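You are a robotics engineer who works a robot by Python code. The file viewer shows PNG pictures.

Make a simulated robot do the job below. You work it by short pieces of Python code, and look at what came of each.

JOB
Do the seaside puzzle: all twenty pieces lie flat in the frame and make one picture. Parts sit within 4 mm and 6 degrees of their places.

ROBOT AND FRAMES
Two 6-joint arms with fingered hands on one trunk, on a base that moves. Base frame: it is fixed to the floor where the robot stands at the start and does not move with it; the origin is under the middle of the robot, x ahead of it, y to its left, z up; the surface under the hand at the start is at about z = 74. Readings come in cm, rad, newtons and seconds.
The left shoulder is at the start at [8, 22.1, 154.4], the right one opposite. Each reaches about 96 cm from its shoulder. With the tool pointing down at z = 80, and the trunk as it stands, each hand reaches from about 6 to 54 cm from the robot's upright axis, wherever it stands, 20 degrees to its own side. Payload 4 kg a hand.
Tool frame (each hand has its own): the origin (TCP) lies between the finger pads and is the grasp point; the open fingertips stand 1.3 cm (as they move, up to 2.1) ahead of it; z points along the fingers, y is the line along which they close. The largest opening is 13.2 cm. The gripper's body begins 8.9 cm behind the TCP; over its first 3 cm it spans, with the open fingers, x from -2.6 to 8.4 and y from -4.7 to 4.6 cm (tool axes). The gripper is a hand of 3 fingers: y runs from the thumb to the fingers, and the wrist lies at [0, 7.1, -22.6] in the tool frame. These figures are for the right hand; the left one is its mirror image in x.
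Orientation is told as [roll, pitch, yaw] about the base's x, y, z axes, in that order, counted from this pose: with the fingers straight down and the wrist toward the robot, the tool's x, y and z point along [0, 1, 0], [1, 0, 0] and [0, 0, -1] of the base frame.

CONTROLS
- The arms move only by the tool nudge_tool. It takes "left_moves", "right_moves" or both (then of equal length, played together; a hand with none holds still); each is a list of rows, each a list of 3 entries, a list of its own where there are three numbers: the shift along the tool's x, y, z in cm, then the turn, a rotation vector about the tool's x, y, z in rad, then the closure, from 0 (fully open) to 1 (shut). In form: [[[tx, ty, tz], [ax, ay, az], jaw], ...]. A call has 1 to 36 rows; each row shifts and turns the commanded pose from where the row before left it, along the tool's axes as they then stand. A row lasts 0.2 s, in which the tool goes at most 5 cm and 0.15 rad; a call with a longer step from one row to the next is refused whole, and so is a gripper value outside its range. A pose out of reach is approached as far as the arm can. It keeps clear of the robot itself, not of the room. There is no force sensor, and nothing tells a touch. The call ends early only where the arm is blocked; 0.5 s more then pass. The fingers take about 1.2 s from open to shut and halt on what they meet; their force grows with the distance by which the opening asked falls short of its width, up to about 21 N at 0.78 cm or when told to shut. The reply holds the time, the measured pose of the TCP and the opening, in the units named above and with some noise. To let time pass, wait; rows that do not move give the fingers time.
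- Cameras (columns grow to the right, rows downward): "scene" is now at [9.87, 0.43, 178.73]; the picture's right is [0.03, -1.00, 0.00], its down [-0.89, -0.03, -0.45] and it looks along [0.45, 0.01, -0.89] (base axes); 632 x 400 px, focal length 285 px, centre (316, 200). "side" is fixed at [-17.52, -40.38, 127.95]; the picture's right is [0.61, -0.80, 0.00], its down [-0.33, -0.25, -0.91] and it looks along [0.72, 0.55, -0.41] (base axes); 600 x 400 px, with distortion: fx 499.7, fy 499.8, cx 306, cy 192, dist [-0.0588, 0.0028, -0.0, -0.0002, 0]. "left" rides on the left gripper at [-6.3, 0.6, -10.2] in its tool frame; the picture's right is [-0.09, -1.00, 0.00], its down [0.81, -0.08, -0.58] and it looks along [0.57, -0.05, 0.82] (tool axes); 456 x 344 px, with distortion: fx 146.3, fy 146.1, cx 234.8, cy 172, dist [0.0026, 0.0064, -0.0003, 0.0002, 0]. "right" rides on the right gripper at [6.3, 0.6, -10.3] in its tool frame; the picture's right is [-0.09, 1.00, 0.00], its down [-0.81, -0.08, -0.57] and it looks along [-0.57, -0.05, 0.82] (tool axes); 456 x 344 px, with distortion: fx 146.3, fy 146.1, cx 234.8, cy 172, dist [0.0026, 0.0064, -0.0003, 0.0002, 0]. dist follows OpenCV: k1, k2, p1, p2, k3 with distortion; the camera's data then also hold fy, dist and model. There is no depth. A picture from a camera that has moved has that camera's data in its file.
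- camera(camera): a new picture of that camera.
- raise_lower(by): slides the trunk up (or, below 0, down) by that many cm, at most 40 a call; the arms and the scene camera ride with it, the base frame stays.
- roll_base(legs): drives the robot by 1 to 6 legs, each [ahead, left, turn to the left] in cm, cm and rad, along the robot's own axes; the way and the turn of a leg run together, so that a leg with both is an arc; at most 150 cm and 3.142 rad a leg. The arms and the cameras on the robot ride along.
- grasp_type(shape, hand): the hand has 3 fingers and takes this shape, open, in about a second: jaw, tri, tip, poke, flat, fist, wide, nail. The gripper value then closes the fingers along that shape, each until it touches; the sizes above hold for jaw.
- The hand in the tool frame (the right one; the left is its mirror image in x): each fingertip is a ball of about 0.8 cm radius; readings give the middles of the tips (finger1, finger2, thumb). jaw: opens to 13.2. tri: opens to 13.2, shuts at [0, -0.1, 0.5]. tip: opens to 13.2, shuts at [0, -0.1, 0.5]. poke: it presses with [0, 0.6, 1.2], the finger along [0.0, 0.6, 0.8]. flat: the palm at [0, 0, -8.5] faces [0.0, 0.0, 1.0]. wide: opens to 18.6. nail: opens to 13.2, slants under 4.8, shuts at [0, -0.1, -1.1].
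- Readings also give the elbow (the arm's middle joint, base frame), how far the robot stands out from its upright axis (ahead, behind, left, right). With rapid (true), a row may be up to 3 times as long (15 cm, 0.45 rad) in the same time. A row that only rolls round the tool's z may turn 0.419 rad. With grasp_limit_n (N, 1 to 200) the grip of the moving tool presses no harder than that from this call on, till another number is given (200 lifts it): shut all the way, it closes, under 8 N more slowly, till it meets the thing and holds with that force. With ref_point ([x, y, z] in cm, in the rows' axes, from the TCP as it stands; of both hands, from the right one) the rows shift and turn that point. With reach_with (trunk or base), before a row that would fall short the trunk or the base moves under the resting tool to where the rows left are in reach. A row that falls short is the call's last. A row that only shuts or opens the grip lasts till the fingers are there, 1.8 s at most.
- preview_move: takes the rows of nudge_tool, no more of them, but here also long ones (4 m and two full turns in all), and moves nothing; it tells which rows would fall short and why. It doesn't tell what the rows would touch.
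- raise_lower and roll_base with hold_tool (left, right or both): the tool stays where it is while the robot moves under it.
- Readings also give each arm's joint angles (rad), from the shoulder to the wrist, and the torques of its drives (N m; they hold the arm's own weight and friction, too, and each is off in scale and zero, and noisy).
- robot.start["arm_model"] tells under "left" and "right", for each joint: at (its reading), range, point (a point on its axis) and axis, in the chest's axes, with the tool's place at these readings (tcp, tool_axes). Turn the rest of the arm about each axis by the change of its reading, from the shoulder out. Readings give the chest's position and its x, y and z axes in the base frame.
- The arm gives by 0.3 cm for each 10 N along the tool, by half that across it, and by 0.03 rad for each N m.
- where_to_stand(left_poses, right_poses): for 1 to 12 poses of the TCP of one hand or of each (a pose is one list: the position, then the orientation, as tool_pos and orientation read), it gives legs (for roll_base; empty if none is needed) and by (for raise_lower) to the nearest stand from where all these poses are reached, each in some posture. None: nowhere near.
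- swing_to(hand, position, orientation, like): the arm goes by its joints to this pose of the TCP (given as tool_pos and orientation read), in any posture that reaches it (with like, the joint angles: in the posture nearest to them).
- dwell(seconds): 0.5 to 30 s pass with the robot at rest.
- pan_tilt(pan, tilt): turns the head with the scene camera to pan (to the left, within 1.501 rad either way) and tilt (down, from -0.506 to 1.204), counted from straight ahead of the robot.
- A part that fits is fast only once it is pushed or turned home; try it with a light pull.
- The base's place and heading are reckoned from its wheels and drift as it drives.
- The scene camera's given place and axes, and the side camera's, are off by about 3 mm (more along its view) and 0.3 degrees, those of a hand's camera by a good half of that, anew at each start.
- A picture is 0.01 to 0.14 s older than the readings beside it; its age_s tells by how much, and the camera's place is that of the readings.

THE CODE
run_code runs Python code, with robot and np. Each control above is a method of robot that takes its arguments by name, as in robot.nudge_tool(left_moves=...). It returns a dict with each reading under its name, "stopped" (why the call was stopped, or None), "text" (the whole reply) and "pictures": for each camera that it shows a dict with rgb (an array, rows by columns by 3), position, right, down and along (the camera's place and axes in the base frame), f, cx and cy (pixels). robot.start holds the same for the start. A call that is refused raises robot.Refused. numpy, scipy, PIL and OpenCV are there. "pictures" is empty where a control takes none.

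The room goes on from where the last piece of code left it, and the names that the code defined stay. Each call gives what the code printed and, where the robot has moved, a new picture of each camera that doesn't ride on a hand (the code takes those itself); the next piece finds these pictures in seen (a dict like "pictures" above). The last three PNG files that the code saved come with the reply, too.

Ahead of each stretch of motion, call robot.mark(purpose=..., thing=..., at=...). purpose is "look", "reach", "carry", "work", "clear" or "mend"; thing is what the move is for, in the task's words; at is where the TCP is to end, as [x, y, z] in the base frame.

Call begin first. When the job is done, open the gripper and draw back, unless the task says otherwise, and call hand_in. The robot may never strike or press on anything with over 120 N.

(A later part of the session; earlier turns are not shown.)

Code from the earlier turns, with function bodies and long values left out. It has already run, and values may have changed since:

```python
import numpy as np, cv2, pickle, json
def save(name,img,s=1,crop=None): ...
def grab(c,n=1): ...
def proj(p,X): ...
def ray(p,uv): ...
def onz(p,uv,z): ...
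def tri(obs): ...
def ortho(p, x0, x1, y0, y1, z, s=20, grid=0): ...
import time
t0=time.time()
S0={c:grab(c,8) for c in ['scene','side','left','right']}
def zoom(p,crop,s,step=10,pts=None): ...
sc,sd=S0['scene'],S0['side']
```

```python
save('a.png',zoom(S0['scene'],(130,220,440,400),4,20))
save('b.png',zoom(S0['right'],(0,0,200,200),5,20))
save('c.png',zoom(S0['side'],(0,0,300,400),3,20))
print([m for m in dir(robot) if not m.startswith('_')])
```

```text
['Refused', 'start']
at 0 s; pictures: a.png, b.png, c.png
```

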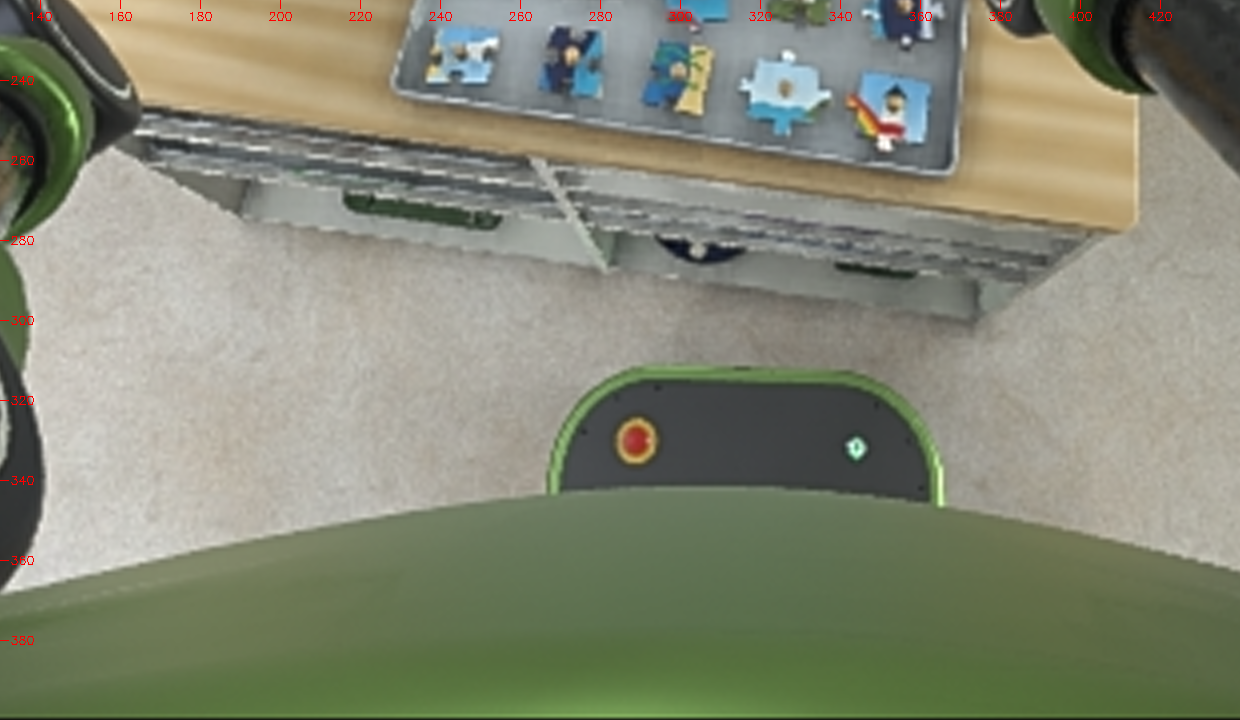

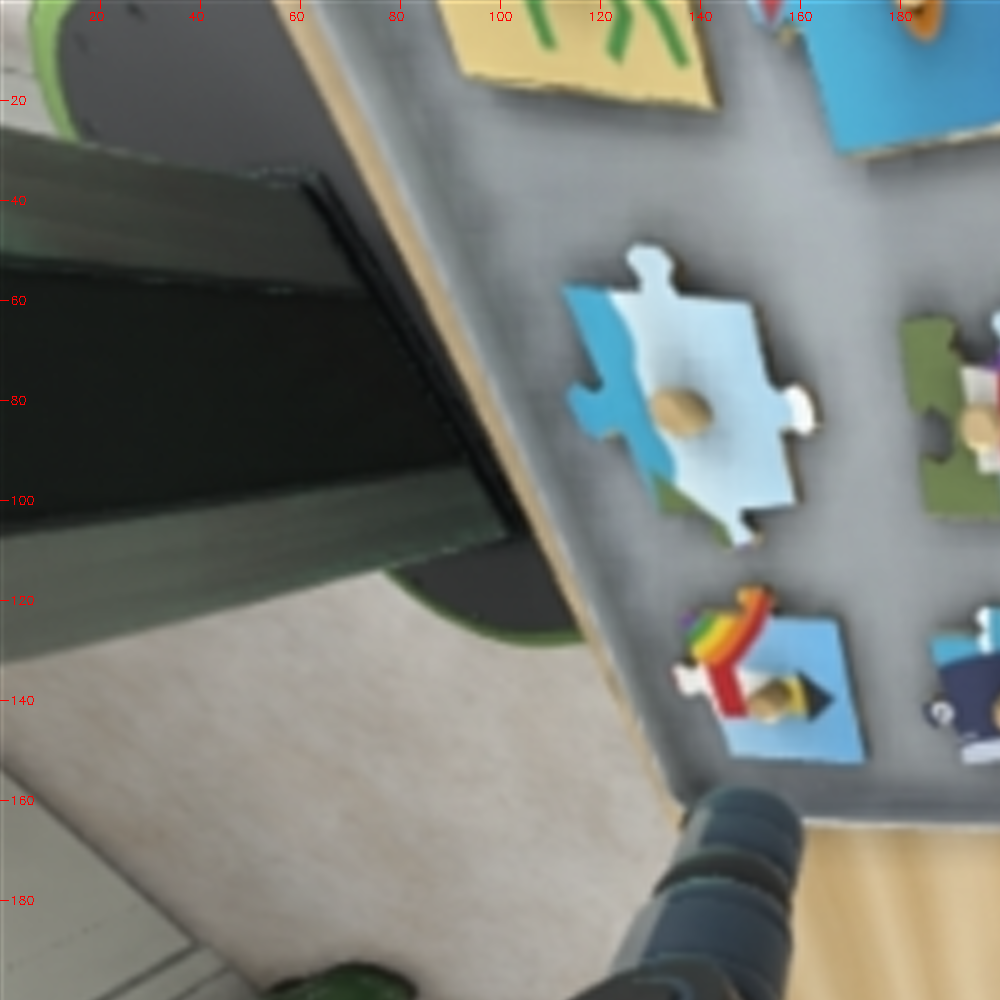

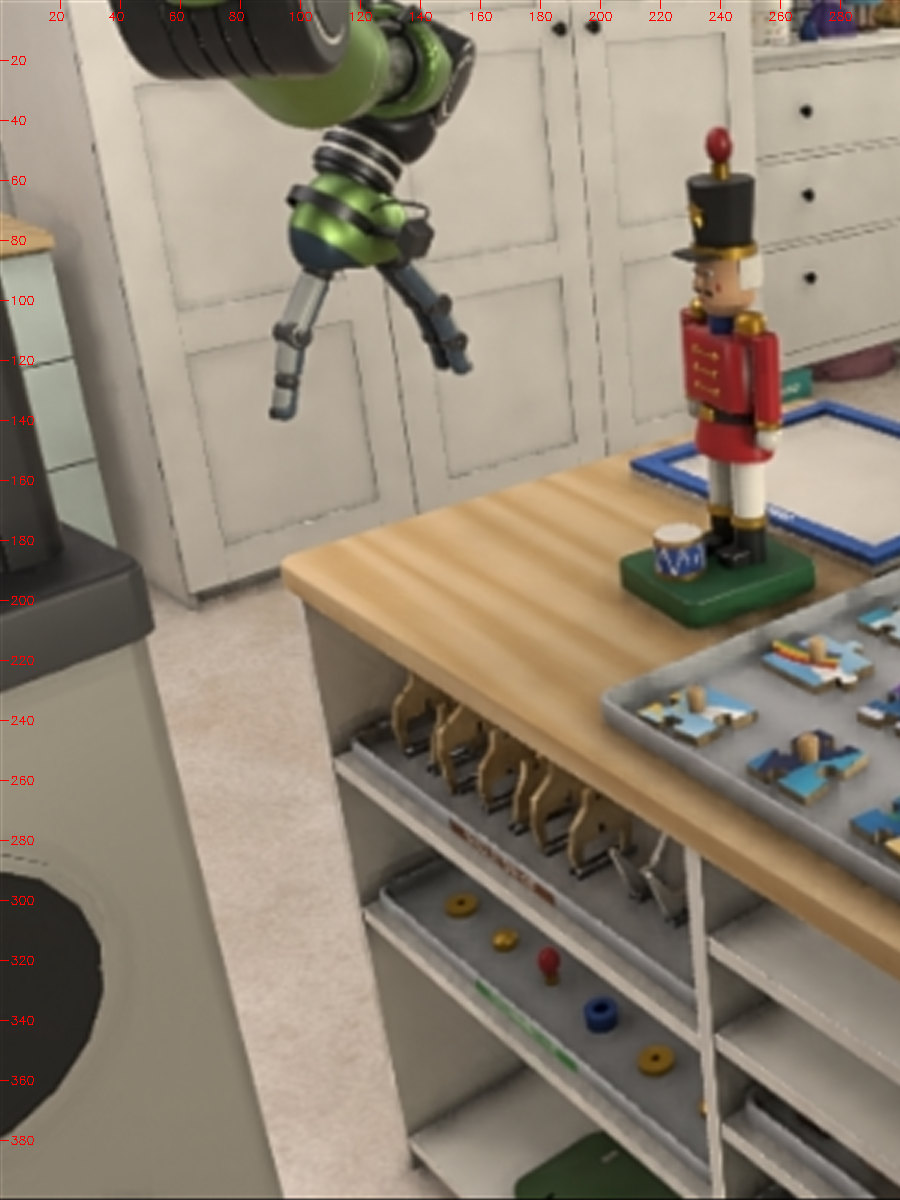

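```python
pts=[(267,343),(268,333),(273,322),(281,315),(291,311.5),(316,311.3),(340,312.7),(352,317),(360,325),(365,336),(366,346)]
for z in (15,22,30): print(z,onz(sc,pts,z)[:,:2].round(1).tolist())
print('cabinet foot',onz(sc,[(191,274),(282,287),(374,300)],0).round(1))
print('top edge',onz(sc,[(165,247),(263,259.5),(405,278),(414,275)],74).round(1), onz(sd,[(94,187)],74).round(1))
print('base from hand cam',[ (z,onz(S0['right'],[(7,3),(10,20),(77,113),(95,126),(110,129)],z)[:,:2].round(1).tolist()) for z in (15,22,30)])
from scipy.spatial.transform import Rotation as Rot
AM=robot.start['arm_model']
R0=np.array([[0,1,0],[1,0,0],[0,0,-1.]]).T
def rpy2R(o): return Rot.from_euler('xyz',o).as_matrix()@R0
def R2rpy(R): return Rot.from_matrix(R@R0.T).as_euler('xyz')
def rodr(a,t):
    K=np.array([[0,-a[2],a[1]],[a[2],0,-a[0]],[-a[1],a[0],0]]); return np.eye(3)+np.sin(t)*K+(1-np.cos(t))*K@K
class Arm:
    def __init__(s,side):
        m=AM[side]; s.at=np.array(m['at']); s.rng=np.array(m['range']); s.pt=np.array(m['point']); s.ax=np.array(m['axis'],float)
        for i in range(7):
            n=np.linalg.norm(s.ax[i]); 
            if n>0: s.ax[i]/=n
        s.tcp=np.array(m['tcp']); U,_,Vt=np.linalg.svd(np.array(m['tool_axes']).T); s.R=U@Vt; s.J=[0,1,3,4,5,6]
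    def fk(s,q):
        R=np.eye(3);t=np.zeros(3);P=[];A=[]
        for i in range(7):
            P.append(R@s.pt[i]+t);A.append(R@s.ax[i])
            if i==2: continue
            Ri=rodr(s.ax[i],q[i]-s.at[i]); t=t+R@(s.pt[i]-Ri@s.pt[i]); R=R@Ri
        return R@s.tcp+t,R@s.R,np.array(P),np.array(A)
    def ik(s,p,R,q0,it=60,lim=True):
        q=np.array(q0,float)
        for k in range(it):
            x,Rc,P,A=s.fk(q)
            e=np.r_[p-x,20*Rot.from_matrix(R@Rc.T).as_rotvec()]
            if np.linalg.norm(e)<1e-3: break
            Jm=np.array([np.r_[np.cross(A[i],x-P[i]),20*A[i]] for i in s.J]).T
            dq=np.linalg.solve(Jm.T@Jm+0.05*np.eye(6),Jm.T@e)
            m=np.abs(dq).max()
            if m>0.4: dq*=0.4/m
            q[s.J]+=dq
            if lim: q=np.clip(q,s.rng[:,0],s.rng[:,1])
        return q,np.linalg.norm(e)
AR,AL=Arm('right'),Arm('left')
x,R,Pj,A=AR.fk(AR.at)
print(np.linalg.norm(Pj[3]-Pj[1]),np.linalg.norm(Pj[5]-Pj[3]),R.T@(Pj[5]-x),R.T@A[6],R.T@(Pj[6]-x))
for q4 in (0.035,0.3,0.6,2.56):
    x,R,Pj,A=AR.fk([0,1.0,0,q4,0,0,0]); print(q4,np.linalg.norm(Pj[5]-Pj[1]),Pj[[1,3,4,5]].round(1).tolist(),A[4].round(3),A[6].round(3))
```

```text
15 [[9.7, 25.4], [14.3, 25.4], [19.7, 23.3], [23.2, 19.3], [25.1, 14.1], [25.6, 0.7], [25.3, -12.2], [23.3, -18.6], [19.5, -22.7], [14.4, -25.1], [9.7, -25.4]]
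22 [[9.7, 24.3], [14.2, 24.3], [19.3, 22.3], [22.7, 18.5], [24.5, 13.5], [25.0, 0.7], [24.6, -11.7], [22.8, -17.8], [19.1, -21.7], [14.2, -24.0], [9.7, -24.3]]
30 [[9.7, 23.1], [13.9, 23.1], [18.8, 21.2], [22.0, 17.6], [23.7, 12.8], [24.2, 0.6], [23.9, -11.1], [22.1, -16.9], [18.6, -20.6], [13.9, -22.8], [9.8, -23.0]]
cabinet foot [[ 46.5  78.9   0. ]
 [ 40.3  21.8   0. ]
 [ 34.4 -33.8   0. ]]
top edge [[ 41.2  58.6  74. ]
 [ 37.4  20.8  74. ]
 [ 32.1 -31.3  74. ]
 [ 33.3 -34.7  74. ]] [[44.9 79.  74. ]]
base from hand cam [(15, [[-28.2, 24.9], [-32.0, 20.8], [-32.8, -15.2], [-27.6, -23.2], [-19.7, -25.7]]), (22, [[-21.3, 22.8], [-24.8, 19.0], [-25.6, -14.2], [-20.8, -21.5], [-13.5, -23.9]]), (30, [[-13.5, 20.4], [-16.6, 16.9], [-17.3, -13.1], [-13.0, -19.7], [-6.4, -21.8]])]
37.698114011180984 34.40198250101294 [-2.31065502e-03  7.06290961e+00 -2.25650039e+01] [-4.08165830e-05 -6.42840773e-01  7.65999829e-01] [-1.00620336e-03  2.56601638e+00 -1.71974114e+01]
0.035 71.82083221589542 [[7.5, -22.3, 0.0], [41.2, -22.3, -17.0], [48.7, -22.3, -25.8], [68.7, -22.2, -37.6]] [ 0.862  0.001 -0.508] [ 0.861  0.001 -0.508]
0.3 72.02928889270815 [[7.5, -22.3, 0.0], [41.2, -22.3, -17.0], [50.7, -22.3, -23.5], [73.2, -22.2, -29.7]] [ 0.964  0.    -0.264] [ 0.964  0.    -0.264]
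0.6 70.74533108599654 [[7.5, -22.3, 0.0], [41.2, -22.3, -17.0], [52.2, -22.3, -20.4], [75.5, -22.3, -19.6]] [0.999 0.    0.032] [0.999 0.    0.032]
2.56 28.005405104537427 [[7.5, -22.3, 0.0], [41.2, -22.3, -17.0], [40.2, -22.3, -5.4], [30.7, -22.3, 15.8]] [-0.409 -0.001  0.912] [-0.409 -0.001  0.912]
at 0 s; pictures: none, as the robot has not moved
```

```python
# analytic IK, right arm, chest frame
_x,_R,_P,_A=AR.fk([0,1.0,0,0.3,0,0,0])
SH=_P[1]; WT=np.array([0,7.063,-22.565]); L1,L2=37.698,34.402
c1=np.arctan2(*( (_P[3]-_P[1])[[2,0]]))-1.0
c2=np.arctan2(*((_P[5]-_P[3])[[2,0]]))-(1.0+c1)-0.3
cf=np.arctan2(_A[4][2],_A[4][0])-(1.0+c1)-0.3
def Rz(t): c,s=np.cos(t),np.sin(t); return np.array([[c,-s,0],[s,c,0],[0,0,1]])
def Ry(t): c,s=np.cos(t),np.sin(t); return np.array([[c,0,s],[0,1,0],[-s,0,c]])
def Rx(t): c,s=np.cos(t),np.sin(t); return np.array([[1,0,0],[0,c,-s],[0,s,c]])
RT=Ry(-(1.0+c1+0.3+cf)).T@_R
print(_A.round(2))
def aik(p,R,flip=False):
    W=p+R@WT-SH; b=np.arctan2(W[1],W[0]); h=np.hypot(W[0],W[1]); d=np.hypot(h,W[2])
    if d>L1+L2-1e-6 or d<20: return None
    e=np.arccos((d*d-L1*L1-L2*L2)/(2*L1*L2)); a1=np.arctan2(W[2],h)-np.arctan2(L2*np.sin(e),L1+L2*np.cos(e))
    q2=a1-c1; q4=e-c2; af=a1+q4+cf
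    M=(Rz(b)@Ry(-af)).T@R@RT.T   # = Rx(q5) Ry(-q6) Rx(q7)
    be=np.arccos(np.clip(M[0,0],-1,1)); al=np.arctan2(M[1,0],-M[2,0]); ga=np.arctan2(M[0,1],M[0,2])
    if flip: be=-be; al=(al+2*np.pi)%(2*np.pi)-np.pi; ga=(ga+2*np.pi)%(2*np.pi)-np.pi
    E=SH+L1*np.array([np.cos(a1)*np.cos(b),np.cos(a1)*np.sin(b),np.sin(a1)])
    return np.array([-b,q2,0,q4,al*S5,-be,ga*S7]),E,W+SH
S5=np.sign(_A[4][0]);S7=np.sign(_A[6][0])
x,R,_,_=AR.fk(AR.at); print(aik(x,R)[0].round(3),AR.at)
def margin(q):
    m=np.minimum(q-AR.rng[:,0],AR.rng[:,1]-q); m[2]=9; m[3]=min(m[3],(q[3]-0.3)*0.7); return m
# rough layout
FC=np.array([89.7,50.2]); FA=-0.112; FU=np.array([np.cos(FA),np.sin(FA)]); FL=np.array([-np.sin(FA),np.cos(FA)])
def cell(r,c): return FC+(1.5-r)*5.75*FU+(2-c)*6.1*FL
TR={(0,0):(77.8,24.3,0),(2,4):(76.6,14,90),(3,3):(75.3,3.7,0),(1,1):(73.8,-6.3,0),(0,3):(72.5,-16.5,-90),
    (1,2):(68,25.5,90),(1,0):(66.6,15.2,180),(2,1):(65.4,5,0),(3,0):(63.8,-5.2,180),(3,1):(62.4,-15.4,180),
    (0,2):(58,26.8,180),(3,2):(56.5,16.5,180),(2,0):(54.5,6.2,180),(1,4):(53.6,-4,0),(2,2):(52.3,-14,-90),
    (0,1):(47.2,28.5,0),(2,3):(46.8,18,90),(3,4):(45.5,7.4,-90),(1,3):(43.6,-2.6,0),(0,4):(42.6,-12.9,0)}
def base_clear(bx,by,h):
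    n=np.array([1,-0.104])/np.hypot(1,0.104); nl=Rz(-h)[:2,:2]@n
    sup=max(np.dot(nl,c) for c in [(12,12),(12,-12),(-16,12),(-16,-12)])+13.5
    return 35.5*n[0]-np.dot(n,(bx,by))-sup
def sol(st,p,yaw,flip=False):
    bx,by,h,zc=st; Rb=Rz(h)
    return aik(Rb.T@(np.array(p)-[bx,by,zc]),Rb.T@Rz(yaw)@R0,flip)
YW=np.radians(np.arange(0,360,10))
def pillar_ok(p,yaw):
    R=Rz(yaw)@R0
    for o,r in (([0,7.06,-22.6],6.5),([6.3,0.6,-10],3)):
        w=np.array(p)+R@o
        dx=max(0,82.5+0.104*w[1]-w[0]); dy=max(0,w[1]-15,-7-w[1])
        if np.hypot(dx,dy)<r+1: return False
    return True
def mvec(st,p,pil=False):
    out=[]
    for y in YW:
        m=9
        for z in (76.7,81):
            s=sol(st,(p[0],p[1],z),y)
            m=min(m,-1 if s is None else min(margin(s[0]).min(),(s[1][2]+st[3]-86)/20))
        if pil and not pillar_ok((p[0],p[1],77),y): m=-1
        out.append(m)
    return np.array(out)
def score(st):
    res={}
    for k,(x,y,rot) in TR.items():
        a=mvec(st,(x,y),True); b=mvec(st,cell(*k))
        m=np.minimum(a,np.roll(b,-rot//10)); i=m.argmax(); res[k]=(round(m[i],2),i*10)
    return res
t0=time.time(); out=[]
for hd in (20,35,50):
  for by in (30,38,46):
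    h=np.radians(hd); bx=10+ (base_clear(10,by,h)-3.5)*1.005
    for zc in (112,118,124):
        r=score((bx,by,h,zc)); v=sorted(x[0] for x in r.values()); out.append((v[0],v[1],v[2],v[5],hd,by,round(bx,1),zc))
for o in sorted(out,reverse=True)[:12]: print(np.round(o,2).tolist())
print(time.time()-t0)
```

```text
[[ 0.    0.   -1.  ]
 [ 0.   -1.   -0.  ]
 [ 0.    0.    0.  ]
 [ 0.   -1.   -0.  ]
 [ 0.96  0.   -0.26]
 [ 0.   -1.   -0.  ]
 [ 0.96  0.   -0.26]]
[-0.226  0.718  0.     0.624  0.161 -2.021  0.243] [-0.22585  0.71785  0.       0.62465  0.1604  -2.02109  0.24452]
[-0.28, -0.27, -0.26, -0.21, 50.0, 46.0, 6.4, 118.0]
[-0.58, -0.56, -0.53, -0.41, 50.0, 46.0, 6.4, 112.0]
[-1.0, -0.43, -0.28, -0.25, 50.0, 38.0, 5.6, 118.0]
[-1.0, -0.58, -0.57, -0.49, 35.0, 46.0, 6.2, 112.0]
[-1.0, -1.0, -0.28, -0.09, 50.0, 46.0, 6.4, 124.0]
[-1.0, -1.0, -0.56, -0.25, 35.0, 46.0, 6.2, 118.0]
[-1.0, -1.0, -0.58, -0.52, 50.0, 38.0, 5.6, 112.0]
[-1.0, -1.0, -0.6, -0.12, 50.0, 38.0, 5.6, 124.0]
[-1.0, -1.0, -1.0, -0.02, 35.0, 46.0, 6.2, 124.0]
[-1.0, -1.0, -1.0, -0.27, 35.0, 38.0, 5.3, 118.0]
[-1.0, -1.0, -1.0, -0.28, 50.0, 30.0, 4.8, 124.0]
[-1.0, -1.0, -1.0, -0.28, 50.0, 30.0, 4.8, 118.0]
5.485436677932739
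at 0 s; pictures: none, as the robot has not moved
```

```python
def base_clear(bx,by,h):
    n=np.array([1,-0.107])/np.hypot(1,0.107); nl=Rz(-h)[:2,:2]@n
    sup=max(np.dot(nl,c) for c in [(12,12),(12,-12),(-16,12),(-16,-12)])+13.5
    return 37.8*n[0]-np.dot(n,(bx,by))-sup
def vik(p,yaw,st,side):
    # vectorised over yaw and zc ; returns margin array
    bx,by,h=st; d=Rz(-h)[:2,:2]@(np.array(p[:2])-[bx,by]); y=yaw-h
    if side=='left': d=d*[1,-1]; y=-y
    y=y[:,None]; Wx=d[0]+7.063*np.cos(y)-SH[0]; Wy=d[1]+7.063*np.sin(y)-SH[1]; Wz=p[2]+22.565-ZC[None,:]
    b=np.arctan2(Wy,Wx); hh=np.hypot(Wx,Wy); dd=np.hypot(hh,Wz)
    e=np.arccos(np.clip((dd*dd-L1*L1-L2*L2)/(2*L1*L2),-1,1)); a1=np.arctan2(Wz,hh)-np.arctan2(L2*np.sin(e),L1+L2*np.cos(e))
    q2=a1-c1;q4=e-c2;af=a1+q4+cf
    fx=-0.6428*np.cos(y-b); fy=-0.6428*np.sin(y-b); fz=-0.766
    cx=fx*np.cos(af)+fz*np.sin(af); cz=-fx*np.sin(af)+fz*np.cos(af)
    q6=np.arccos(cx); q5=np.arctan2(fy,-cz)
    # q7: forearm axis seen in the flange frame
    ax_=np.cos(af)*np.cos(b);ay_=np.cos(af)*np.sin(b);az_=np.sin(af)
    ty=ax_*np.cos(y)+ay_*np.sin(y); tx=-ax_*np.sin(y)+ay_*np.cos(y); tz=-az_
    q7=np.arctan2(tx,0.766*ty+0.6428*tz)
    ez=ZC[None,:]+L1*np.sin(a1)
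    m=np.minimum.reduce([1.8675-np.abs(b)+0*q2,q2+1.15,(q4-0.3)*0.7,2.565-q4,2.007-q6,2.86-np.abs(q5),3.0-np.abs(q7),(ez-86)/20,(q6-0.25)])
    return m
ZC=np.arange(104,150,2.)
def mv(st,p,side,pil=False):
    m=np.minimum(vik((p[0],p[1],76.7),YW,st,side),vik((p[0],p[1],81),YW,st,side))
    if pil: m[~PIL[(p[0],p[1])]]=-1
    return m
PIL={(x,y):np.array([pillar_ok((x,y,77),w) for w in YW]) for x,y,_ in TR.values()}
def score(st,side,same=False):
    res={}
    for k,(x,y,rot) in TR.items():
        a=mv(st,(x,y),side,True); b=np.roll(mv(st,cell(*k),side),-rot//10,0)
        m=np.minimum(a,b).max(1) if same else np.minimum(a.max(1),b.max(1))
        i=m.argmax(); res[k]=(round(m[i],2),i*10)
    return res
for same in (False,True):
  out=[]
  for side,hs in (('right',(0,15,30,40,50,60)),('left',(-15,-30,-45,-60,-70,-80))):
   for hd in hs:
    for by in range(0,64,4):
        h=np.radians(hd); bx=10+ (base_clear(10,by,h)-3)*1.005
        r=score((bx,by,h),side,same); v=sorted(x[0] for x in r.values()); out.append((v[0],v[1],v[2],v[5],hd,by,round(bx,1)))
  for o in sorted(out,reverse=True)[:14]: print(np.round(o,2).tolist())
  print()
```

```text
[0.35, 0.37, 0.38, 0.44, -60.0, 32.0, 7.8]
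[0.33, 0.34, 0.35, 0.41, -60.0, 28.0, 7.3]
[0.32, 0.33, 0.36, 0.42, -45.0, 28.0, 7.2]
[0.31, 0.36, 0.42, 0.47, -60.0, 36.0, 8.2]
[0.31, 0.34, 0.34, 0.41, -70.0, 40.0, 9.3]
[0.29, 0.36, 0.39, 0.43, -70.0, 44.0, 9.8]
[0.28, 0.32, 0.32, 0.36, -70.0, 36.0, 8.9]
[0.26, 0.37, 0.41, 0.48, -60.0, 40.0, 8.6]
[0.23, 0.3, 0.31, 0.4, -45.0, 24.0, 6.8]
[0.23, 0.27, 0.28, 0.31, -80.0, 48.0, 11.4]
[0.22, 0.27, 0.3, 0.32, -70.0, 32.0, 8.5]
[0.21, 0.34, 0.37, 0.44, -45.0, 32.0, 7.7]
[0.21, 0.29, 0.33, 0.37, -60.0, 24.0, 6.9]
[0.2, 0.3, 0.3, 0.36, -80.0, 52.0, 11.8]

[0.16, 0.23, 0.25, 0.34, -70.0, 40.0, 9.3]
[0.16, 0.2, 0.21, 0.25, -80.0, 44.0, 11.0]
[0.14, 0.22, 0.23, 0.26, -80.0, 48.0, 11.4]
[0.12, 0.2, 0.25, 0.34, -70.0, 44.0, 9.8]
[0.11, 0.13, 0.22, 0.34, -60.0, 40.0, 8.6]
[0.1, 0.14, 0.14, 0.19, -80.0, 40.0, 10.5]
[0.08, 0.14, 0.2, 0.32, -70.0, 36.0, 8.9]
[0.07, 0.19, 0.23, 0.33, -60.0, 36.0, 8.2]
[0.03, 0.04, 0.17, 0.27, -45.0, 36.0, 8.1]
[0.03, 0.04, 0.08, 0.12, -80.0, 36.0, 10.1]
[-0.0, 0.11, 0.12, 0.35, -60.0, 32.0, 7.8]
[-0.04, 0.19, 0.24, 0.31, -80.0, 52.0, 11.8]
[-0.04, 0.05, 0.11, 0.16, 30.0, 60.0, 10.8]
[-0.05, 0.09, 0.09, 0.25, -70.0, 32.0, 8.5]
at 0 s; pictures: none, as the robot has not moved
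```

```python
def vik2(P3,yaw,st,side='left'):
    # P3 (...,3), yaw (...) -> margin (...,nz), q7
    bx,by,h=st; d=(P3[...,:2]-[bx,by])@Rz(-h)[:2,:2].T; y=yaw-h
    if side=='left': d=d*[1,-1]; y=-y
    y=y[...,None]; Wx=d[...,:1]+7.063*np.cos(y)-SH[0]; Wy=d[...,1:]+7.063*np.sin(y)-SH[1]; Wz=P3[...,2:]+22.565-ZC
    b=np.arctan2(Wy,Wx); hh=np.hypot(Wx,Wy); dd=np.hypot(hh,Wz)
    e=np.arccos(np.clip((dd*dd-L1*L1-L2*L2)/(2*L1*L2),-1,1)); a1=np.arctan2(Wz,hh)-np.arctan2(L2*np.sin(e),L1+L2*np.cos(e))
    q2=a1-c1;q4=e-c2;af=a1+q4+cf
    fx=-0.6428*np.cos(y-b); fy=-0.6428*np.sin(y-b); fz=-0.766
    cx=fx*np.cos(af)+fz*np.sin(af); cz=-fx*np.sin(af)+fz*np.cos(af)
    q6=np.arccos(cx); q5=np.arctan2(fy,-cz)
    ax_=np.cos(af)*np.cos(b);ay_=np.cos(af)*np.sin(b);az_=np.sin(af)
    ty=ax_*np.cos(y)+ay_*np.sin(y); tx=-ax_*np.sin(y)+ay_*np.cos(y); tz=-az_
    q7=np.arctan2(tx,0.766*ty+0.6428*tz)
    ez=ZC+L1*np.sin(a1)
    m=np.minimum.reduce([1.8675-np.abs(b)+0*q2,q2+1.15,(q4-0.3)*0.7,2.565-q4,2.007-q6,2.86-np.abs(q5),3.0-np.abs(q7),(ez-85)/20,(q6-0.25)])
    return m,q7
def piece_opts(st,k):
    x,y,rot=TR[k]; c=cell(*k); s=np.linspace(0,1,13)
    Pp=np.c_[x+(c[0]-x)*s,y+(c[1]-y)*s,np.full(13,82.)]; Pp=np.vstack([[x,y,76.7],Pp,[c[0],c[1],76.9]]); ss=np.r_[0,s,1]
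    best=np.full((len(YW),len(ZC)),-9.);dirs=np.zeros_like(best)
    for r in ([rot] if rot!=180 else [180,-180]):
        yy=YW[:,None]+np.radians(r)*ss[None,:]
        m,q7=vik2(np.broadcast_to(Pp,yy.shape+(3,)),yy,st)
        mm=m.min(1); mm[(np.abs(np.diff(q7,axis=1))>2).any(1)]=-2; mm[~PIL[(x,y)]]=-1
        dirs[mm>best]=r; best=np.maximum(best,mm)
    return best,dirs
out=[]
for hd in (-50,-55,-60,-65,-70,-75):
    for by in range(26,50,3):
        h=np.radians(hd); bx=10+ (base_clear(10,by,h)-3)*1.005
        B=np.array([piece_opts((bx,by,h),k)[0].max(0) for k in TR])
        v=np.sort(B.max(1)); cz=np.sort(B,0)
        out.append((v[0],v[1],v[2],v[5],hd,by,round(bx,1),ZC[cz[2].argmax()],cz[2].max()))
for o in sorted(out,reverse=True)[:10]: print(np.round(o,2).tolist())
o=sorted(out,reverse=True)[0]; st=(o[6],o[5],np.radians(o[4]))
print('     ',' '.join('%4d'%z for z in ZC[4:18]))
for k in sorted(TR):
    b,d=piece_opts(st,k); i,j=np.unravel_index(b.argmax(),b.shape)
    print(k,' '.join('%4d'%(100*v) for v in b.max(0)[4:18]),'yaw',i*10,'rot',d[i,j])
```

```text
[-0.06, -0.06, -0.06, 0.09, -75.0, 41.0, 10.0, 140.0, -0.06]
[-0.06, -0.06, -0.06, 0.09, -75.0, 44.0, 10.3, 142.0, -0.06]
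[-0.06, -0.06, -0.06, 0.08, -70.0, 41.0, 9.4, 140.0, -0.06]
[-0.06, -0.06, -0.06, 0.07, -75.0, 38.0, 9.7, 140.0, -0.06]
[-0.06, -0.06, -0.06, 0.06, -60.0, 47.0, 9.4, 136.0, -0.06]
[-0.06, -0.06, -0.06, 0.05, -70.0, 38.0, 9.1, 142.0, -0.06]
[-0.06, -0.06, -0.06, 0.04, -65.0, 41.0, 9.0, 140.0, -0.06]
[-0.06, -0.06, -0.06, 0.04, -70.0, 35.0, 8.8, 140.0, -0.06]
[-0.06, -0.06, -0.06, 0.04, -65.0, 38.0, 8.7, 140.0, -0.06]
[-0.06, -0.06, -0.06, 0.04, -55.0, 32.0, 7.6, 140.0, -0.06]
       112  114  116  118  120  122  124  126  128  130  132  134  136  138
(0, 0)  -27  -22  -15   -7    0    7   14   24   28   26   17    9   -6   -6 yaw 220 rot 0.0
(0, 1)  -53  -43  -33  -23  -15  -11   -7   -2    2    7   12   18   20    6 yaw 210 rot 0.0
(0, 2)  -52  -43  -33  -30  -27  -23  -19  -15  -11   -6   -6   -6   -6   -6 yaw 100 rot -180.0
(0, 3)  -32  -29  -25  -22  -17  -13   -9   -6   -6   -6   -6   -6   -6   -6 yaw 0 rot -90.0
(0, 4)  -28  -23  -16   -9   -2    2    5    8   12   11   12   13   15   19 yaw 200 rot 0.0
(1, 0)  -46  -39  -30  -21  -15  -11   -7   -6   -6   -6   -6   -6   -6   -6 yaw 0 rot 180.0
(1, 1)  -13   -8   -3    3   10   14   17   17   21   25   29   24   19   12 yaw 220 rot 0.0
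(1, 2)  -41  -35  -27  -19  -11   -2    6   16   26   28   29   31   31   27 yaw 80 rot 90.0
(1, 3)  -40  -33  -27  -19  -11   -2    1    4    8   11   12   13   15   16 yaw 200 rot 0.0
(1, 4)  -28  -24  -17  -11   -3    4   10   11   15   19   23   27   32   30 yaw 200 rot 0.0
(2, 0)  -42  -40  -31  -22  -13   -7   -3    0    0    0    4    6    2   -6 yaw 10 rot 180.0
(2, 1)  -31  -25  -18  -12   -5    2    7   11   12   12   13   15   19   24 yaw 230 rot 0.0
(2, 2)  -83  -79  -75  -71  -67  -63  -59  -54  -50  -45  -40  -35  -29  -24 yaw 70 rot -90.0
(2, 3)  -52  -42  -33  -23  -13   -3    5   10   14   19   24   29   34   37 yaw 150 rot 90.0
(2, 4)  -30  -23  -16   -8    0    3    7   11   15   19   23   27   29   31 yaw 170 rot 90.0
(3, 0)  -36  -29  -22  -19  -16  -13  -10   -6   -3   -2   -2    1    5   10 yaw 140 rot 180.0
(3, 1)  -33  -26  -21  -14   -6   -2    1    3    4    5   -4    0    3    8 yaw 130 rot 180.0
(3, 2)  -55  -53  -50  -47  -44  -41  -37  -34  -30  -26  -22  -17  -12   -8 yaw 150 rot 180.0
(3, 3)  -26  -19  -14   -6    0    7   15   20   27   29   30   32   34   36 yaw 210 rot 0.0
(3, 4)  -88  -85  -82  -78  -75  -70  -66  -61  -57  -52  -47  -42  -36  -31 yaw 100 rot -90.0
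at 0 s; pictures: none, as the robot has not moved
```

```python
def vik2(P3,yaw,st,side='left'):
    bx,by,h=st; d=(P3[...,:2]-[bx,by])@Rz(-h)[:2,:2].T; y=yaw-h
    if side=='left': d=d*[1,-1]; y=-y
    y=y[...,None]; Wx=d[...,:1]+7.063*np.cos(y)-SH[0]; Wy=d[...,1:]+7.063*np.sin(y)-SH[1]; Wz=P3[...,2:]+22.565-ZC
    b=np.arctan2(Wy,Wx); hh=np.hypot(Wx,Wy); dd=np.hypot(hh,Wz)
    e=np.arccos(np.clip((dd*dd-L1*L1-L2*L2)/(2*L1*L2),-1,1)); a1=np.arctan2(Wz,hh)-np.arctan2(L2*np.sin(e),L1+L2*np.cos(e))
    q2=a1-c1;q4=e-c2;af=a1+q4+cf
    fx=-0.6428*np.cos(y-b); fy=-0.6428*np.sin(y-b); fz=-0.766
    cx=fx*np.cos(af)+fz*np.sin(af); cz=-fx*np.sin(af)+fz*np.cos(af)
    q6=np.arccos(cx); q5=np.arctan2(fy,-cz)
    ax_=np.cos(af)*np.cos(b);ay_=np.cos(af)*np.sin(b);az_=np.sin(af)
    ty=ax_*np.cos(y)+ay_*np.sin(y); tx=-ax_*np.sin(y)+ay_*np.cos(y); tz=-az_
    q7=np.arctan2(tx,0.766*ty+0.6428*tz)
    ez=ZC+L1*np.sin(a1)
    m=np.minimum.reduce([1.8675-np.abs(b)+0*q2,q2+1.15,(71.5-dd)/10,2.565-q4,2.007-q6,2.86-np.abs(q5),3.0-np.abs(q7),(ez-87)/20,(q6-0.25)])
    return m,q7
def endm(st,p,pil=False):
    m=np.minimum(*[vik2(np.broadcast_to([p[0],p[1],z],(len(YW),3)),YW,st)[0] for z in (76.7,81.)])
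    if pil: m[~PIL[(p[0],p[1])]]=-1
    return m
def pm(st,k):
    x,y,rot=TR[k]; return endm(st,(x,y),True),np.roll(endm(st,cell(*k)),-rot//10,0)
out=[]
for hd in (-40,-45,-50,-55,-60,-65,-70,-75,-80):
    for by in range(22,54,2):
        h=np.radians(hd); bx=10+ (base_clear(10,by,h)-3)*1.005
        M=[pm((bx,by,h),k) for k in TR]
        v=np.sort([np.minimum(a,b).max() for a,b in M]); w=np.sort([np.minimum(a.max(1),b.max(1)).max() for a,b in M])
        out.append((v[0],v[1],v[2],v[5],w[0],hd,by,round(bx,1)))
for o in sorted(out,reverse=True)[:8]: print(np.round(o,2).tolist())
for o in sorted(out,key=lambda o:-o[4])[:5]: print(np.round(o,2).tolist())
for o in (sorted(out,reverse=True)[0],):
  st=(o[7],o[6],np.radians(o[5]))
  print('      ',' '.join('%4d'%z for z in ZC[4:20]))
  for k in sorted(TR):
    b=np.minimum(*pm(st,k)); i,j=np.unravel_index(b.argmax(),b.shape)
    print(k,' '.join('%4d'%(100*v) for v in b.max(0)[4:20]),'yaw',i*10,TR[k][2])
```

```text
[0.16, 0.16, 0.2, 0.22, 0.16, -80.0, 44.0, 11.0]
[0.14, 0.18, 0.19, 0.23, 0.2, -80.0, 46.0, 11.2]
[0.14, 0.16, 0.18, 0.29, 0.27, -75.0, 44.0, 10.3]
[0.14, 0.14, 0.18, 0.29, 0.25, -70.0, 42.0, 9.6]
[0.12, 0.13, 0.17, 0.2, 0.13, -80.0, 42.0, 10.8]
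[0.11, 0.19, 0.19, 0.25, 0.25, -75.0, 42.0, 10.1]
[0.11, 0.17, 0.2, 0.3, 0.27, -70.0, 40.0, 9.3]
[0.09, 0.14, 0.18, 0.26, 0.22, -75.0, 40.0, 9.9]
[-0.01, 0.09, 0.1, 0.31, 0.33, -65.0, 34.0, 8.3]
[-0.03, 0.05, 0.07, 0.32, 0.31, -60.0, 32.0, 7.8]
[0.07, 0.14, 0.15, 0.3, 0.3, -70.0, 38.0, 9.1]
[0.02, 0.11, 0.13, 0.33, 0.3, -65.0, 36.0, 8.5]
[0.01, 0.09, 0.11, 0.34, 0.29, -60.0, 34.0, 8.0]
        112  114  116  118  120  122  124  126  128  130  132  134  136  138  140  142
(0, 0)  -35  -30  -23  -15   -9    0    6   15   21   20   15    6   -2  -12  -23  -34 yaw 230 0
(0, 1)  -57  -41  -30  -22  -15   -9   -3    0    5   10   16   21   15    5   -4  -16 yaw 210 0
(0, 2)  -60  -52  -42  -31  -19   -8    0    9   13   15   10    7    6    2   -3   -7 yaw 80 180
(0, 3)    7   12   20   16   20   16   19   12    4   -3  -12  -21  -31  -41  -51  -62 yaw 190 -90
(0, 4)  -19  -13   -9   -3    1    9   17   24   34   41   45   45   40   29   22   11 yaw 150 0
(1, 0)  -45  -37  -31  -23  -16   -7    0    9   18   23   22   21   20   16   10    6 yaw 90 180
(1, 1)  -16  -10   -3    4   12   16   16   20   24   26   18   18   18   18   16   14 yaw 220 0
(1, 2)  -51  -44  -36  -29  -20  -11   -2    6   16   26   36   37   37   37   37   35 yaw 130 90
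(1, 3)  -40  -33  -28  -19  -12   -6    2   10   20   29   33   35   35   35   35   35 yaw 160 0
(1, 4)  -31  -25  -19  -12   -6    2    8   14   22   32   41   43   45   45   45   45 yaw 150 0
(2, 0)  -47  -40  -33  -25  -18   -9   -1    8   16   20   20   20   20   20   19   19 yaw 100 180
(2, 1)  -34  -28  -22  -14   -8    0    6   13   13   13   13   16   20   23   23   24 yaw 230 0
(2, 2)  -20  -13   -9   -2    0    3    7   11   15   15   17   22   21   20   19   14 yaw 10 -90
(2, 3)  -61  -53  -41  -29  -17   -5    2   11   17   22   27   30   35   41   47   51 yaw 150 90
(2, 4)  -40  -34  -27  -19  -11   -2    6   15   24   33   40   42   44   47   49   52 yaw 120 90
(3, 0)  -32  -25  -18  -10   -2    6   14   16   16   16   16   16   16   16   16   16 yaw 110 180
(3, 1)  -29  -21  -14   -9   -1    4   13   21   26   27   27   27   27   27   23   12 yaw 100 180
(3, 2)  -55  -48  -40  -31  -23  -13   -2    7   17   27   34   38   38   38   39   39 yaw 90 180
(3, 3)  -36  -29  -23  -16   -8   -1    7   14   20   29   33   35   37   39   41   31 yaw 210 0
(3, 4)  -53  -46  -38  -30  -22  -12   -4    0    3    7   11   15   20   24   29   33 yaw 170 -90
at 0 s; pictures: none, as the robot has not moved
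```

```python
from scipy.spatial.transform import Slerp
ST=dict(robot.start); LOG=[]
def upd(r):
    global ST
    ST=dict(ST); ST.update({k:v for k,v in r.items() if k!='pictures'}); LOG.append({k:v for k,v in r.items() if k not in('pictures','text')})
    if r.get('stopped'): print('STOPPED',r['stopped'])
    return r
def cur(h='left'): return np.array(ST[h+'_tool_pos'],float),rpy2R(ST[h+'_orientation'])
def yawR(y,tilt=0): return Rz(y)@R0@Rx(tilt)
def show(h='left'): print('t',ST['t'],h,ST[h+'_tool_pos'],ST[h+'_orientation'],'open',ST[h+'_opening'],'q',ST[h+'_joint angles'],'chest',ST['chest position'])
def sstep(x): x=np.clip(x,0,1); return x*x*(3-2*x)
def bez(C,s):
    from scipy.special import comb
    C=np.array(C,float); n=len(C)-1
    return sum(comb(n,i)*(s**i*(1-s)**(n-i))[:,None]*C[i] for i in range(n+1))
def mkrows(Pp,Rs,jaw,v=4.7,w=0.143,ramp=(2,2),vs=None):
    # dense path -> rows, eased at both ends
    Pp=np.array(Pp); rot=Rot.from_matrix(np.array(Rs)); n=len(Pp)
    ds=np.linalg.norm(np.diff(Pp,axis=0),axis=1); dw=(rot[:-1].inv()*rot[1:]).magnitude()
    vv=v if vs is None else np.minimum(v,vs[1:])
    c=np.r_[0,np.cumsum(np.maximum(ds/vv,dw/w)+1e-9)]; T=c[-1]
    N=1
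    while True:
        i=np.arange(N); sp=np.minimum.reduce([np.ones(N),(i+1)/(ramp[0]+1),(N-i)/(ramp[1]+1)])
        if sp.sum()>=T: break
        N+=1
    tt=np.r_[0,np.cumsum(sp)]/sp.sum()*T; tt[-1]=T; tt=np.clip(tt,0,T)
    ps=np.stack([np.interp(tt,c,Pp[:,k]) for k in range(3)],1); rs=Slerp(c,rot)(tt).as_matrix()
    js=np.interp(tt,c,np.broadcast_to(jaw,(n,)))
    rows=[]
    for k in range(N):
        rows.append([(rs[k].T@(ps[k+1]-ps[k])).round(4).tolist(),Rot.from_matrix(rs[k].T@rs[k+1]).as_rotvec().round(5).tolist(),float(round(js[k+1],4))])
    return rows
def run(rows,h='left',**kw):
    for i in range(0,len(rows),36):
        r=upd(robot.nudge_tool(**{h+'_moves':rows[i:i+36]},**kw))
        if r.get('stopped'): break
    return r
def prev(rows,h='left'):
    r=robot.preview_move(**{h+'_moves':rows[:36]}); return r['text']
for z in (102.3,105,107.9,112.3): print(z,proj(sd,[66.5,42.8,z]).round(1),proj(sc,[66.5,42.8,z]).round(1))
print(onz(sc,[(195.3,200.5),(223,207),(234.5,183),(206,179)],76.3).round(1))
p0,Rc=cur(); s=np.linspace(0,1,80)
NUT=np.array([66.5,42.8])
Pp=bez([p0,p0+[1,-1,20],[56,50,117],[NUT[0],NUT[1],116]],s)
Rs=[yawR(-np.pi/2*sstep(u)) for u in s]; Rs[0]=Rc
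rows1=mkrows(Pp,Rs,0.28*sstep(s)); print(len(rows1)); print(prev(rows1))
# clearance of the finger tips and hand camera to the figure
for u in range(0,80,8):
    pts=[Pp[u]+Rs[u]@np.array(o) for o in ([0,7.4,1.5],[0,-7.5,1.5],[-8.4,0,-9])]
    print(Pp[u].round(1),[(round(np.hypot(*(q[:2]-NUT)),1),round(q[2],1)) for q in pts])
```

```text
102.3 [241.   85.2] [192.5 148.4]
105 [240.4  73.7] [189.3 143.2]
107.9 [239.8  61.2] [185.7 137.4]
112.3 [238.8  41.7] [179.7 127.9]
[[60.1 50.3 76.3]
 [57.5 38.7 76.3]
 [68.6 35.8 76.3]
 [70.2 48.1 76.3]]
15
left hand would fall short: row 1, 2, 3, 4, 5 (row 1: joint 5 at its end (1 is at the shoulder); short by 0.3 cm and 0.0 rad; another posture of the arm reaches the last pose; with reach_with the robot looks for a place from which the rows are in reach)
left fingertips at the last pose, as now bent (base frame): [[65.2, 35.2, 115.7], [67.6, 35.2, 115.7], [66.5, 50.1, 115.9]]
[44.1 59.4 94.3] [(np.float64(22.4), np.float64(92.8)), (np.float64(34.2), np.float64(92.8)), (np.float64(23.8), np.float64(103.3))]
[44.7 58.9 99.8] [(np.float64(21.3), np.float64(98.3)), (np.float64(33.6), np.float64(98.3)), (np.float64(23.5), np.float64(108.8))]
[ 45.9  57.9 104.4] [(np.float64(19.3), np.float64(102.9)), (np.float64(32.5), np.float64(102.9)), (np.float64(23.1), np.float64(113.4))]
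[ 47.5  56.7 108.1] [(np.float64(16.6), np.float64(106.6)), (np.float64(30.8), np.float64(106.6)), (np.float64(22.7), np.float64(117.1))]
[ 49.5  55.1 111. ] [(np.float64(13.6), np.float64(109.5)), (np.float64(28.5), np.float64(109.5)), (np.float64(22.1), np.float64(120.0))]
[ 51.9  53.3 113.1] [(np.float64(10.8), np.float64(111.6)), (np.float64(25.4), np.float64(111.6)), (np.float64(21.1), np.float64(122.1))]
[ 54.6  51.3 114.6] [(np.float64(8.4), np.float64(113.1)), (np.float64(21.7), np.float64(113.1)), (np.float64(19.6), np.float64(123.6))]
[ 57.5  49.2 115.6] [(np.float64(6.7), np.float64(114.1)), (np.float64(17.7), np.float64(114.1)), (np.float64(17.4), np.float64(124.6))]
[ 60.5  47.  116.1] [(np.float64(5.8), np.float64(114.6)), (np.float64(13.6), np.float64(114.6)), (np.float64(14.6), np.float64(125.1))]
[ 63.7  44.7 116.2] [(np.float64(6.0), np.float64(114.7)), (np.float64(9.9), np.float64(114.7)), (np.float64(11.3), np.float64(125.2))]
at 0 s; pictures: scene, side
```

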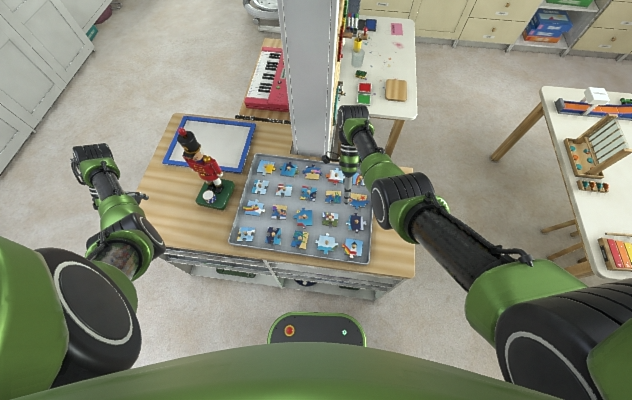

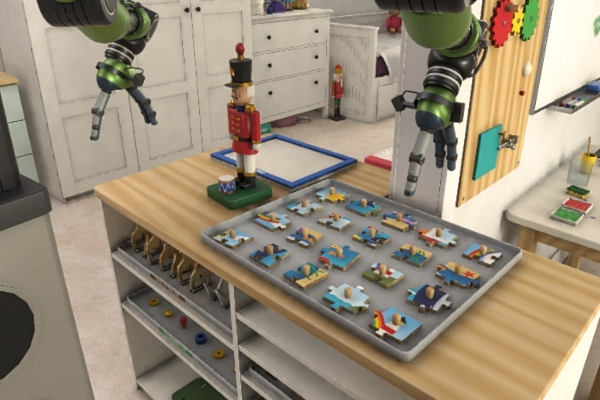

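```python
MY=np.diag([1,-1,1.]); MX=np.diag([-1,1,1.])
def chest():
    U,_,Vt=np.linalg.svd(np.array(ST['chest axes']).T); return np.array(ST['chest position'],float),U@Vt
x,R,Pj,A=AL.fk(AL.at); SHL=Pj[1]
OFFL=SHL*[1,-1,1]-SH
def lik(p,R,ch=None):
    cp,cR=chest() if ch is None else ch
    s=aik(MY@(cR.T@(np.array(p)-cp))-OFFL,MY@cR.T@R@MX)
    if s is None: return None
    return s[0],cp+cR@(MY@(s[1]+OFFL)),cp+cR@(MY@(s[2]+OFFL))
print(lik(*cur())[0].round(3),ST['left_joint angles'])
Rs=[yawR(-np.pi/2*(1-(1-u)**2.0)) for u in s]; Rs[0]=Rc
Pp=bez([p0,p0+[2,0,12],[52,54,120],[NUT[0],NUT[1],116]],s)
for u in list(range(0,80,6))+[79]:
    pts=[Pp[u]+Rs[u]@np.array(o) for o in ([0,7.4,1.5],[0,-7.5,1.5],[-8.4,0,-9])]
    print(Pp[u].round(1),lik(Pp[u],Rs[u])[0].round(2),[(float(round(np.hypot(*(q[:2]-NUT)),1)),float(round(q[2],1))) for q in pts])
rows1=mkrows(Pp,Rs,0.28*sstep(s)); print(len(rows1)); print(prev(rows1))
```

```text
[ 0.711  0.586  0.     0.846 -0.468 -1.96  -0.774] [0.714, 0.564, 0.0, 0.897, -0.475, -1.979, -0.787]
[44.1 59.4 94.3] [ 0.71  0.59  0.    0.85 -0.47 -1.96 -0.77] [(22.4, 92.8), (34.2, 92.8), (23.8, 103.3)]
[44.6 59.3 97. ] [ 0.68  0.53  0.    1.02 -0.58 -1.96 -1.03] [(20.8, 95.5), (34.4, 95.5), (25.2, 106.0)]
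[45.3 59.  99.8] [ 0.66  0.49  0.    1.17 -0.66 -1.94 -1.25] [(19.5, 98.3), (34.0, 98.3), (26.2, 108.8)]
[ 46.1  58.5 102.5] [ 0.63  0.47  0.    1.29 -0.71 -1.9  -1.46] [(18.3, 101.0), (33.2, 101.0), (26.9, 111.5)]
[ 47.1  57.9 105.1] [ 0.61  0.45  0.    1.38 -0.73 -1.87 -1.63] [(17.3, 103.6), (32.0, 103.6), (27.1, 114.1)]
[ 48.3  57.  107.6] [ 0.58  0.45  0.    1.46 -0.73 -1.85 -1.78] [(16.2, 106.1), (30.3, 106.1), (26.8, 116.6)]
[ 49.7  56.  109.9] [ 0.55  0.46  0.    1.52 -0.72 -1.83 -1.9 ] [(15.0, 108.4), (28.3, 108.4), (26.1, 118.9)]
[ 51.3  54.8 111.9] [ 0.52  0.47  0.    1.56 -0.71 -1.81 -2.  ] [(13.6, 110.4), (26.0, 110.4), (24.8, 120.9)]
[ 53.1  53.3 113.7] [ 0.48  0.49  0.    1.58 -0.7  -1.81 -2.07] [(12.1, 112.2), (23.4, 112.2), (23.2, 122.7)]
[ 55.2  51.7 115.1] [ 0.44  0.52  0.    1.57 -0.69 -1.8  -2.12] [(10.3, 113.6), (20.5, 113.6), (21.0, 124.1)]
[ 57.5  49.9 116.1] [ 0.39  0.56  0.    1.55 -0.68 -1.8  -2.14] [(8.4, 114.6), (17.5, 114.6), (18.5, 125.1)]
[ 60.   47.9 116.6] [ 0.34  0.6   0.    1.5  -0.68 -1.79 -2.13] [(6.6, 115.1), (14.3, 115.1), (15.6, 125.6)]
[ 62.8  45.6 116.7] [ 0.29  0.64  0.    1.41 -0.68 -1.77 -2.09] [(5.8, 115.2), (11.0, 115.2), (12.4, 125.7)]
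[ 66.   43.2 116.1] [ 0.24  0.7   0.    1.29 -0.69 -1.75 -2.02] [(7.0, 114.6), (7.9, 114.6), (9.0, 125.1)]
[ 66.5  42.8 116. ] [ 0.23  0.71  0.    1.27 -0.69 -1.74 -2.01] [(7.4, 114.5), (7.5, 114.5), (8.4, 125.0)]
16
every row is in reach
left fingertips at the last pose, as now bent (base frame): [[65.3, 35.2, 115.7], [67.7, 35.2, 115.7], [66.5, 50.1, 115.9]]
at 0 s; pictures: scene, side
```

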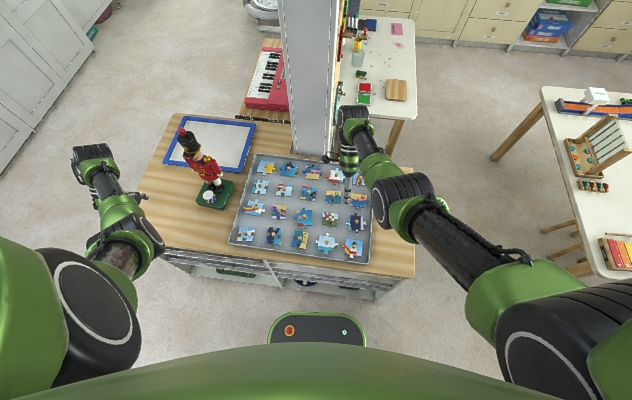

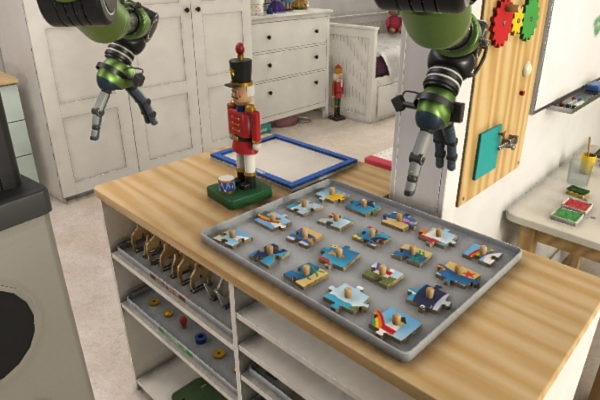

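```python
robot.mark(purpose='reach',thing='nutcracker that stands between the tray and the frame',at=[66.5,42.8,105.2])
r=run(rows1); show(); print(ST['left_fingertips'])
H1=grab('left',4); print({k:v for k,v in H1.items() if k not in('rgb','f32')})
save('a.png',zoom(H1,(0,0,456,344),3,50,proj(H1,[[66.5,42.8,110.83],[66.5,42.8,107.9]])))
```

```text
t 4.5 left [66.53, 42.62, 116.31] [0.0, 0.002, -1.569] open 9.7 q [0.225, 0.695, 0.0, 1.314, -0.695, -1.763, -2.018] chest [0.61, 0.06, 154.39]
[[-1.23, 5.51, 0.65], [1.23, 5.53, 0.63], [0.05, -5.63, 0.47]]
{'position': array([ 60.21,  41.96, 126.35]), 'right': array([-0.0944,  0.9955,  0.0021]), 'down': array([0.8148, 0.0761, 0.5748]), 'along': array([ 0.5721,  0.056 , -0.8182]), 'f': 146.3, 'cx': 234.8, 'cy': 172.0, 'fy': 146.1, 'dist': array([ 0.0026,  0.0064, -0.0003,  0.0002,  0.    ]), 'model': 'radial', 'age_s': 0.099}
at 5 s; pictures: scene, side, a.png
```

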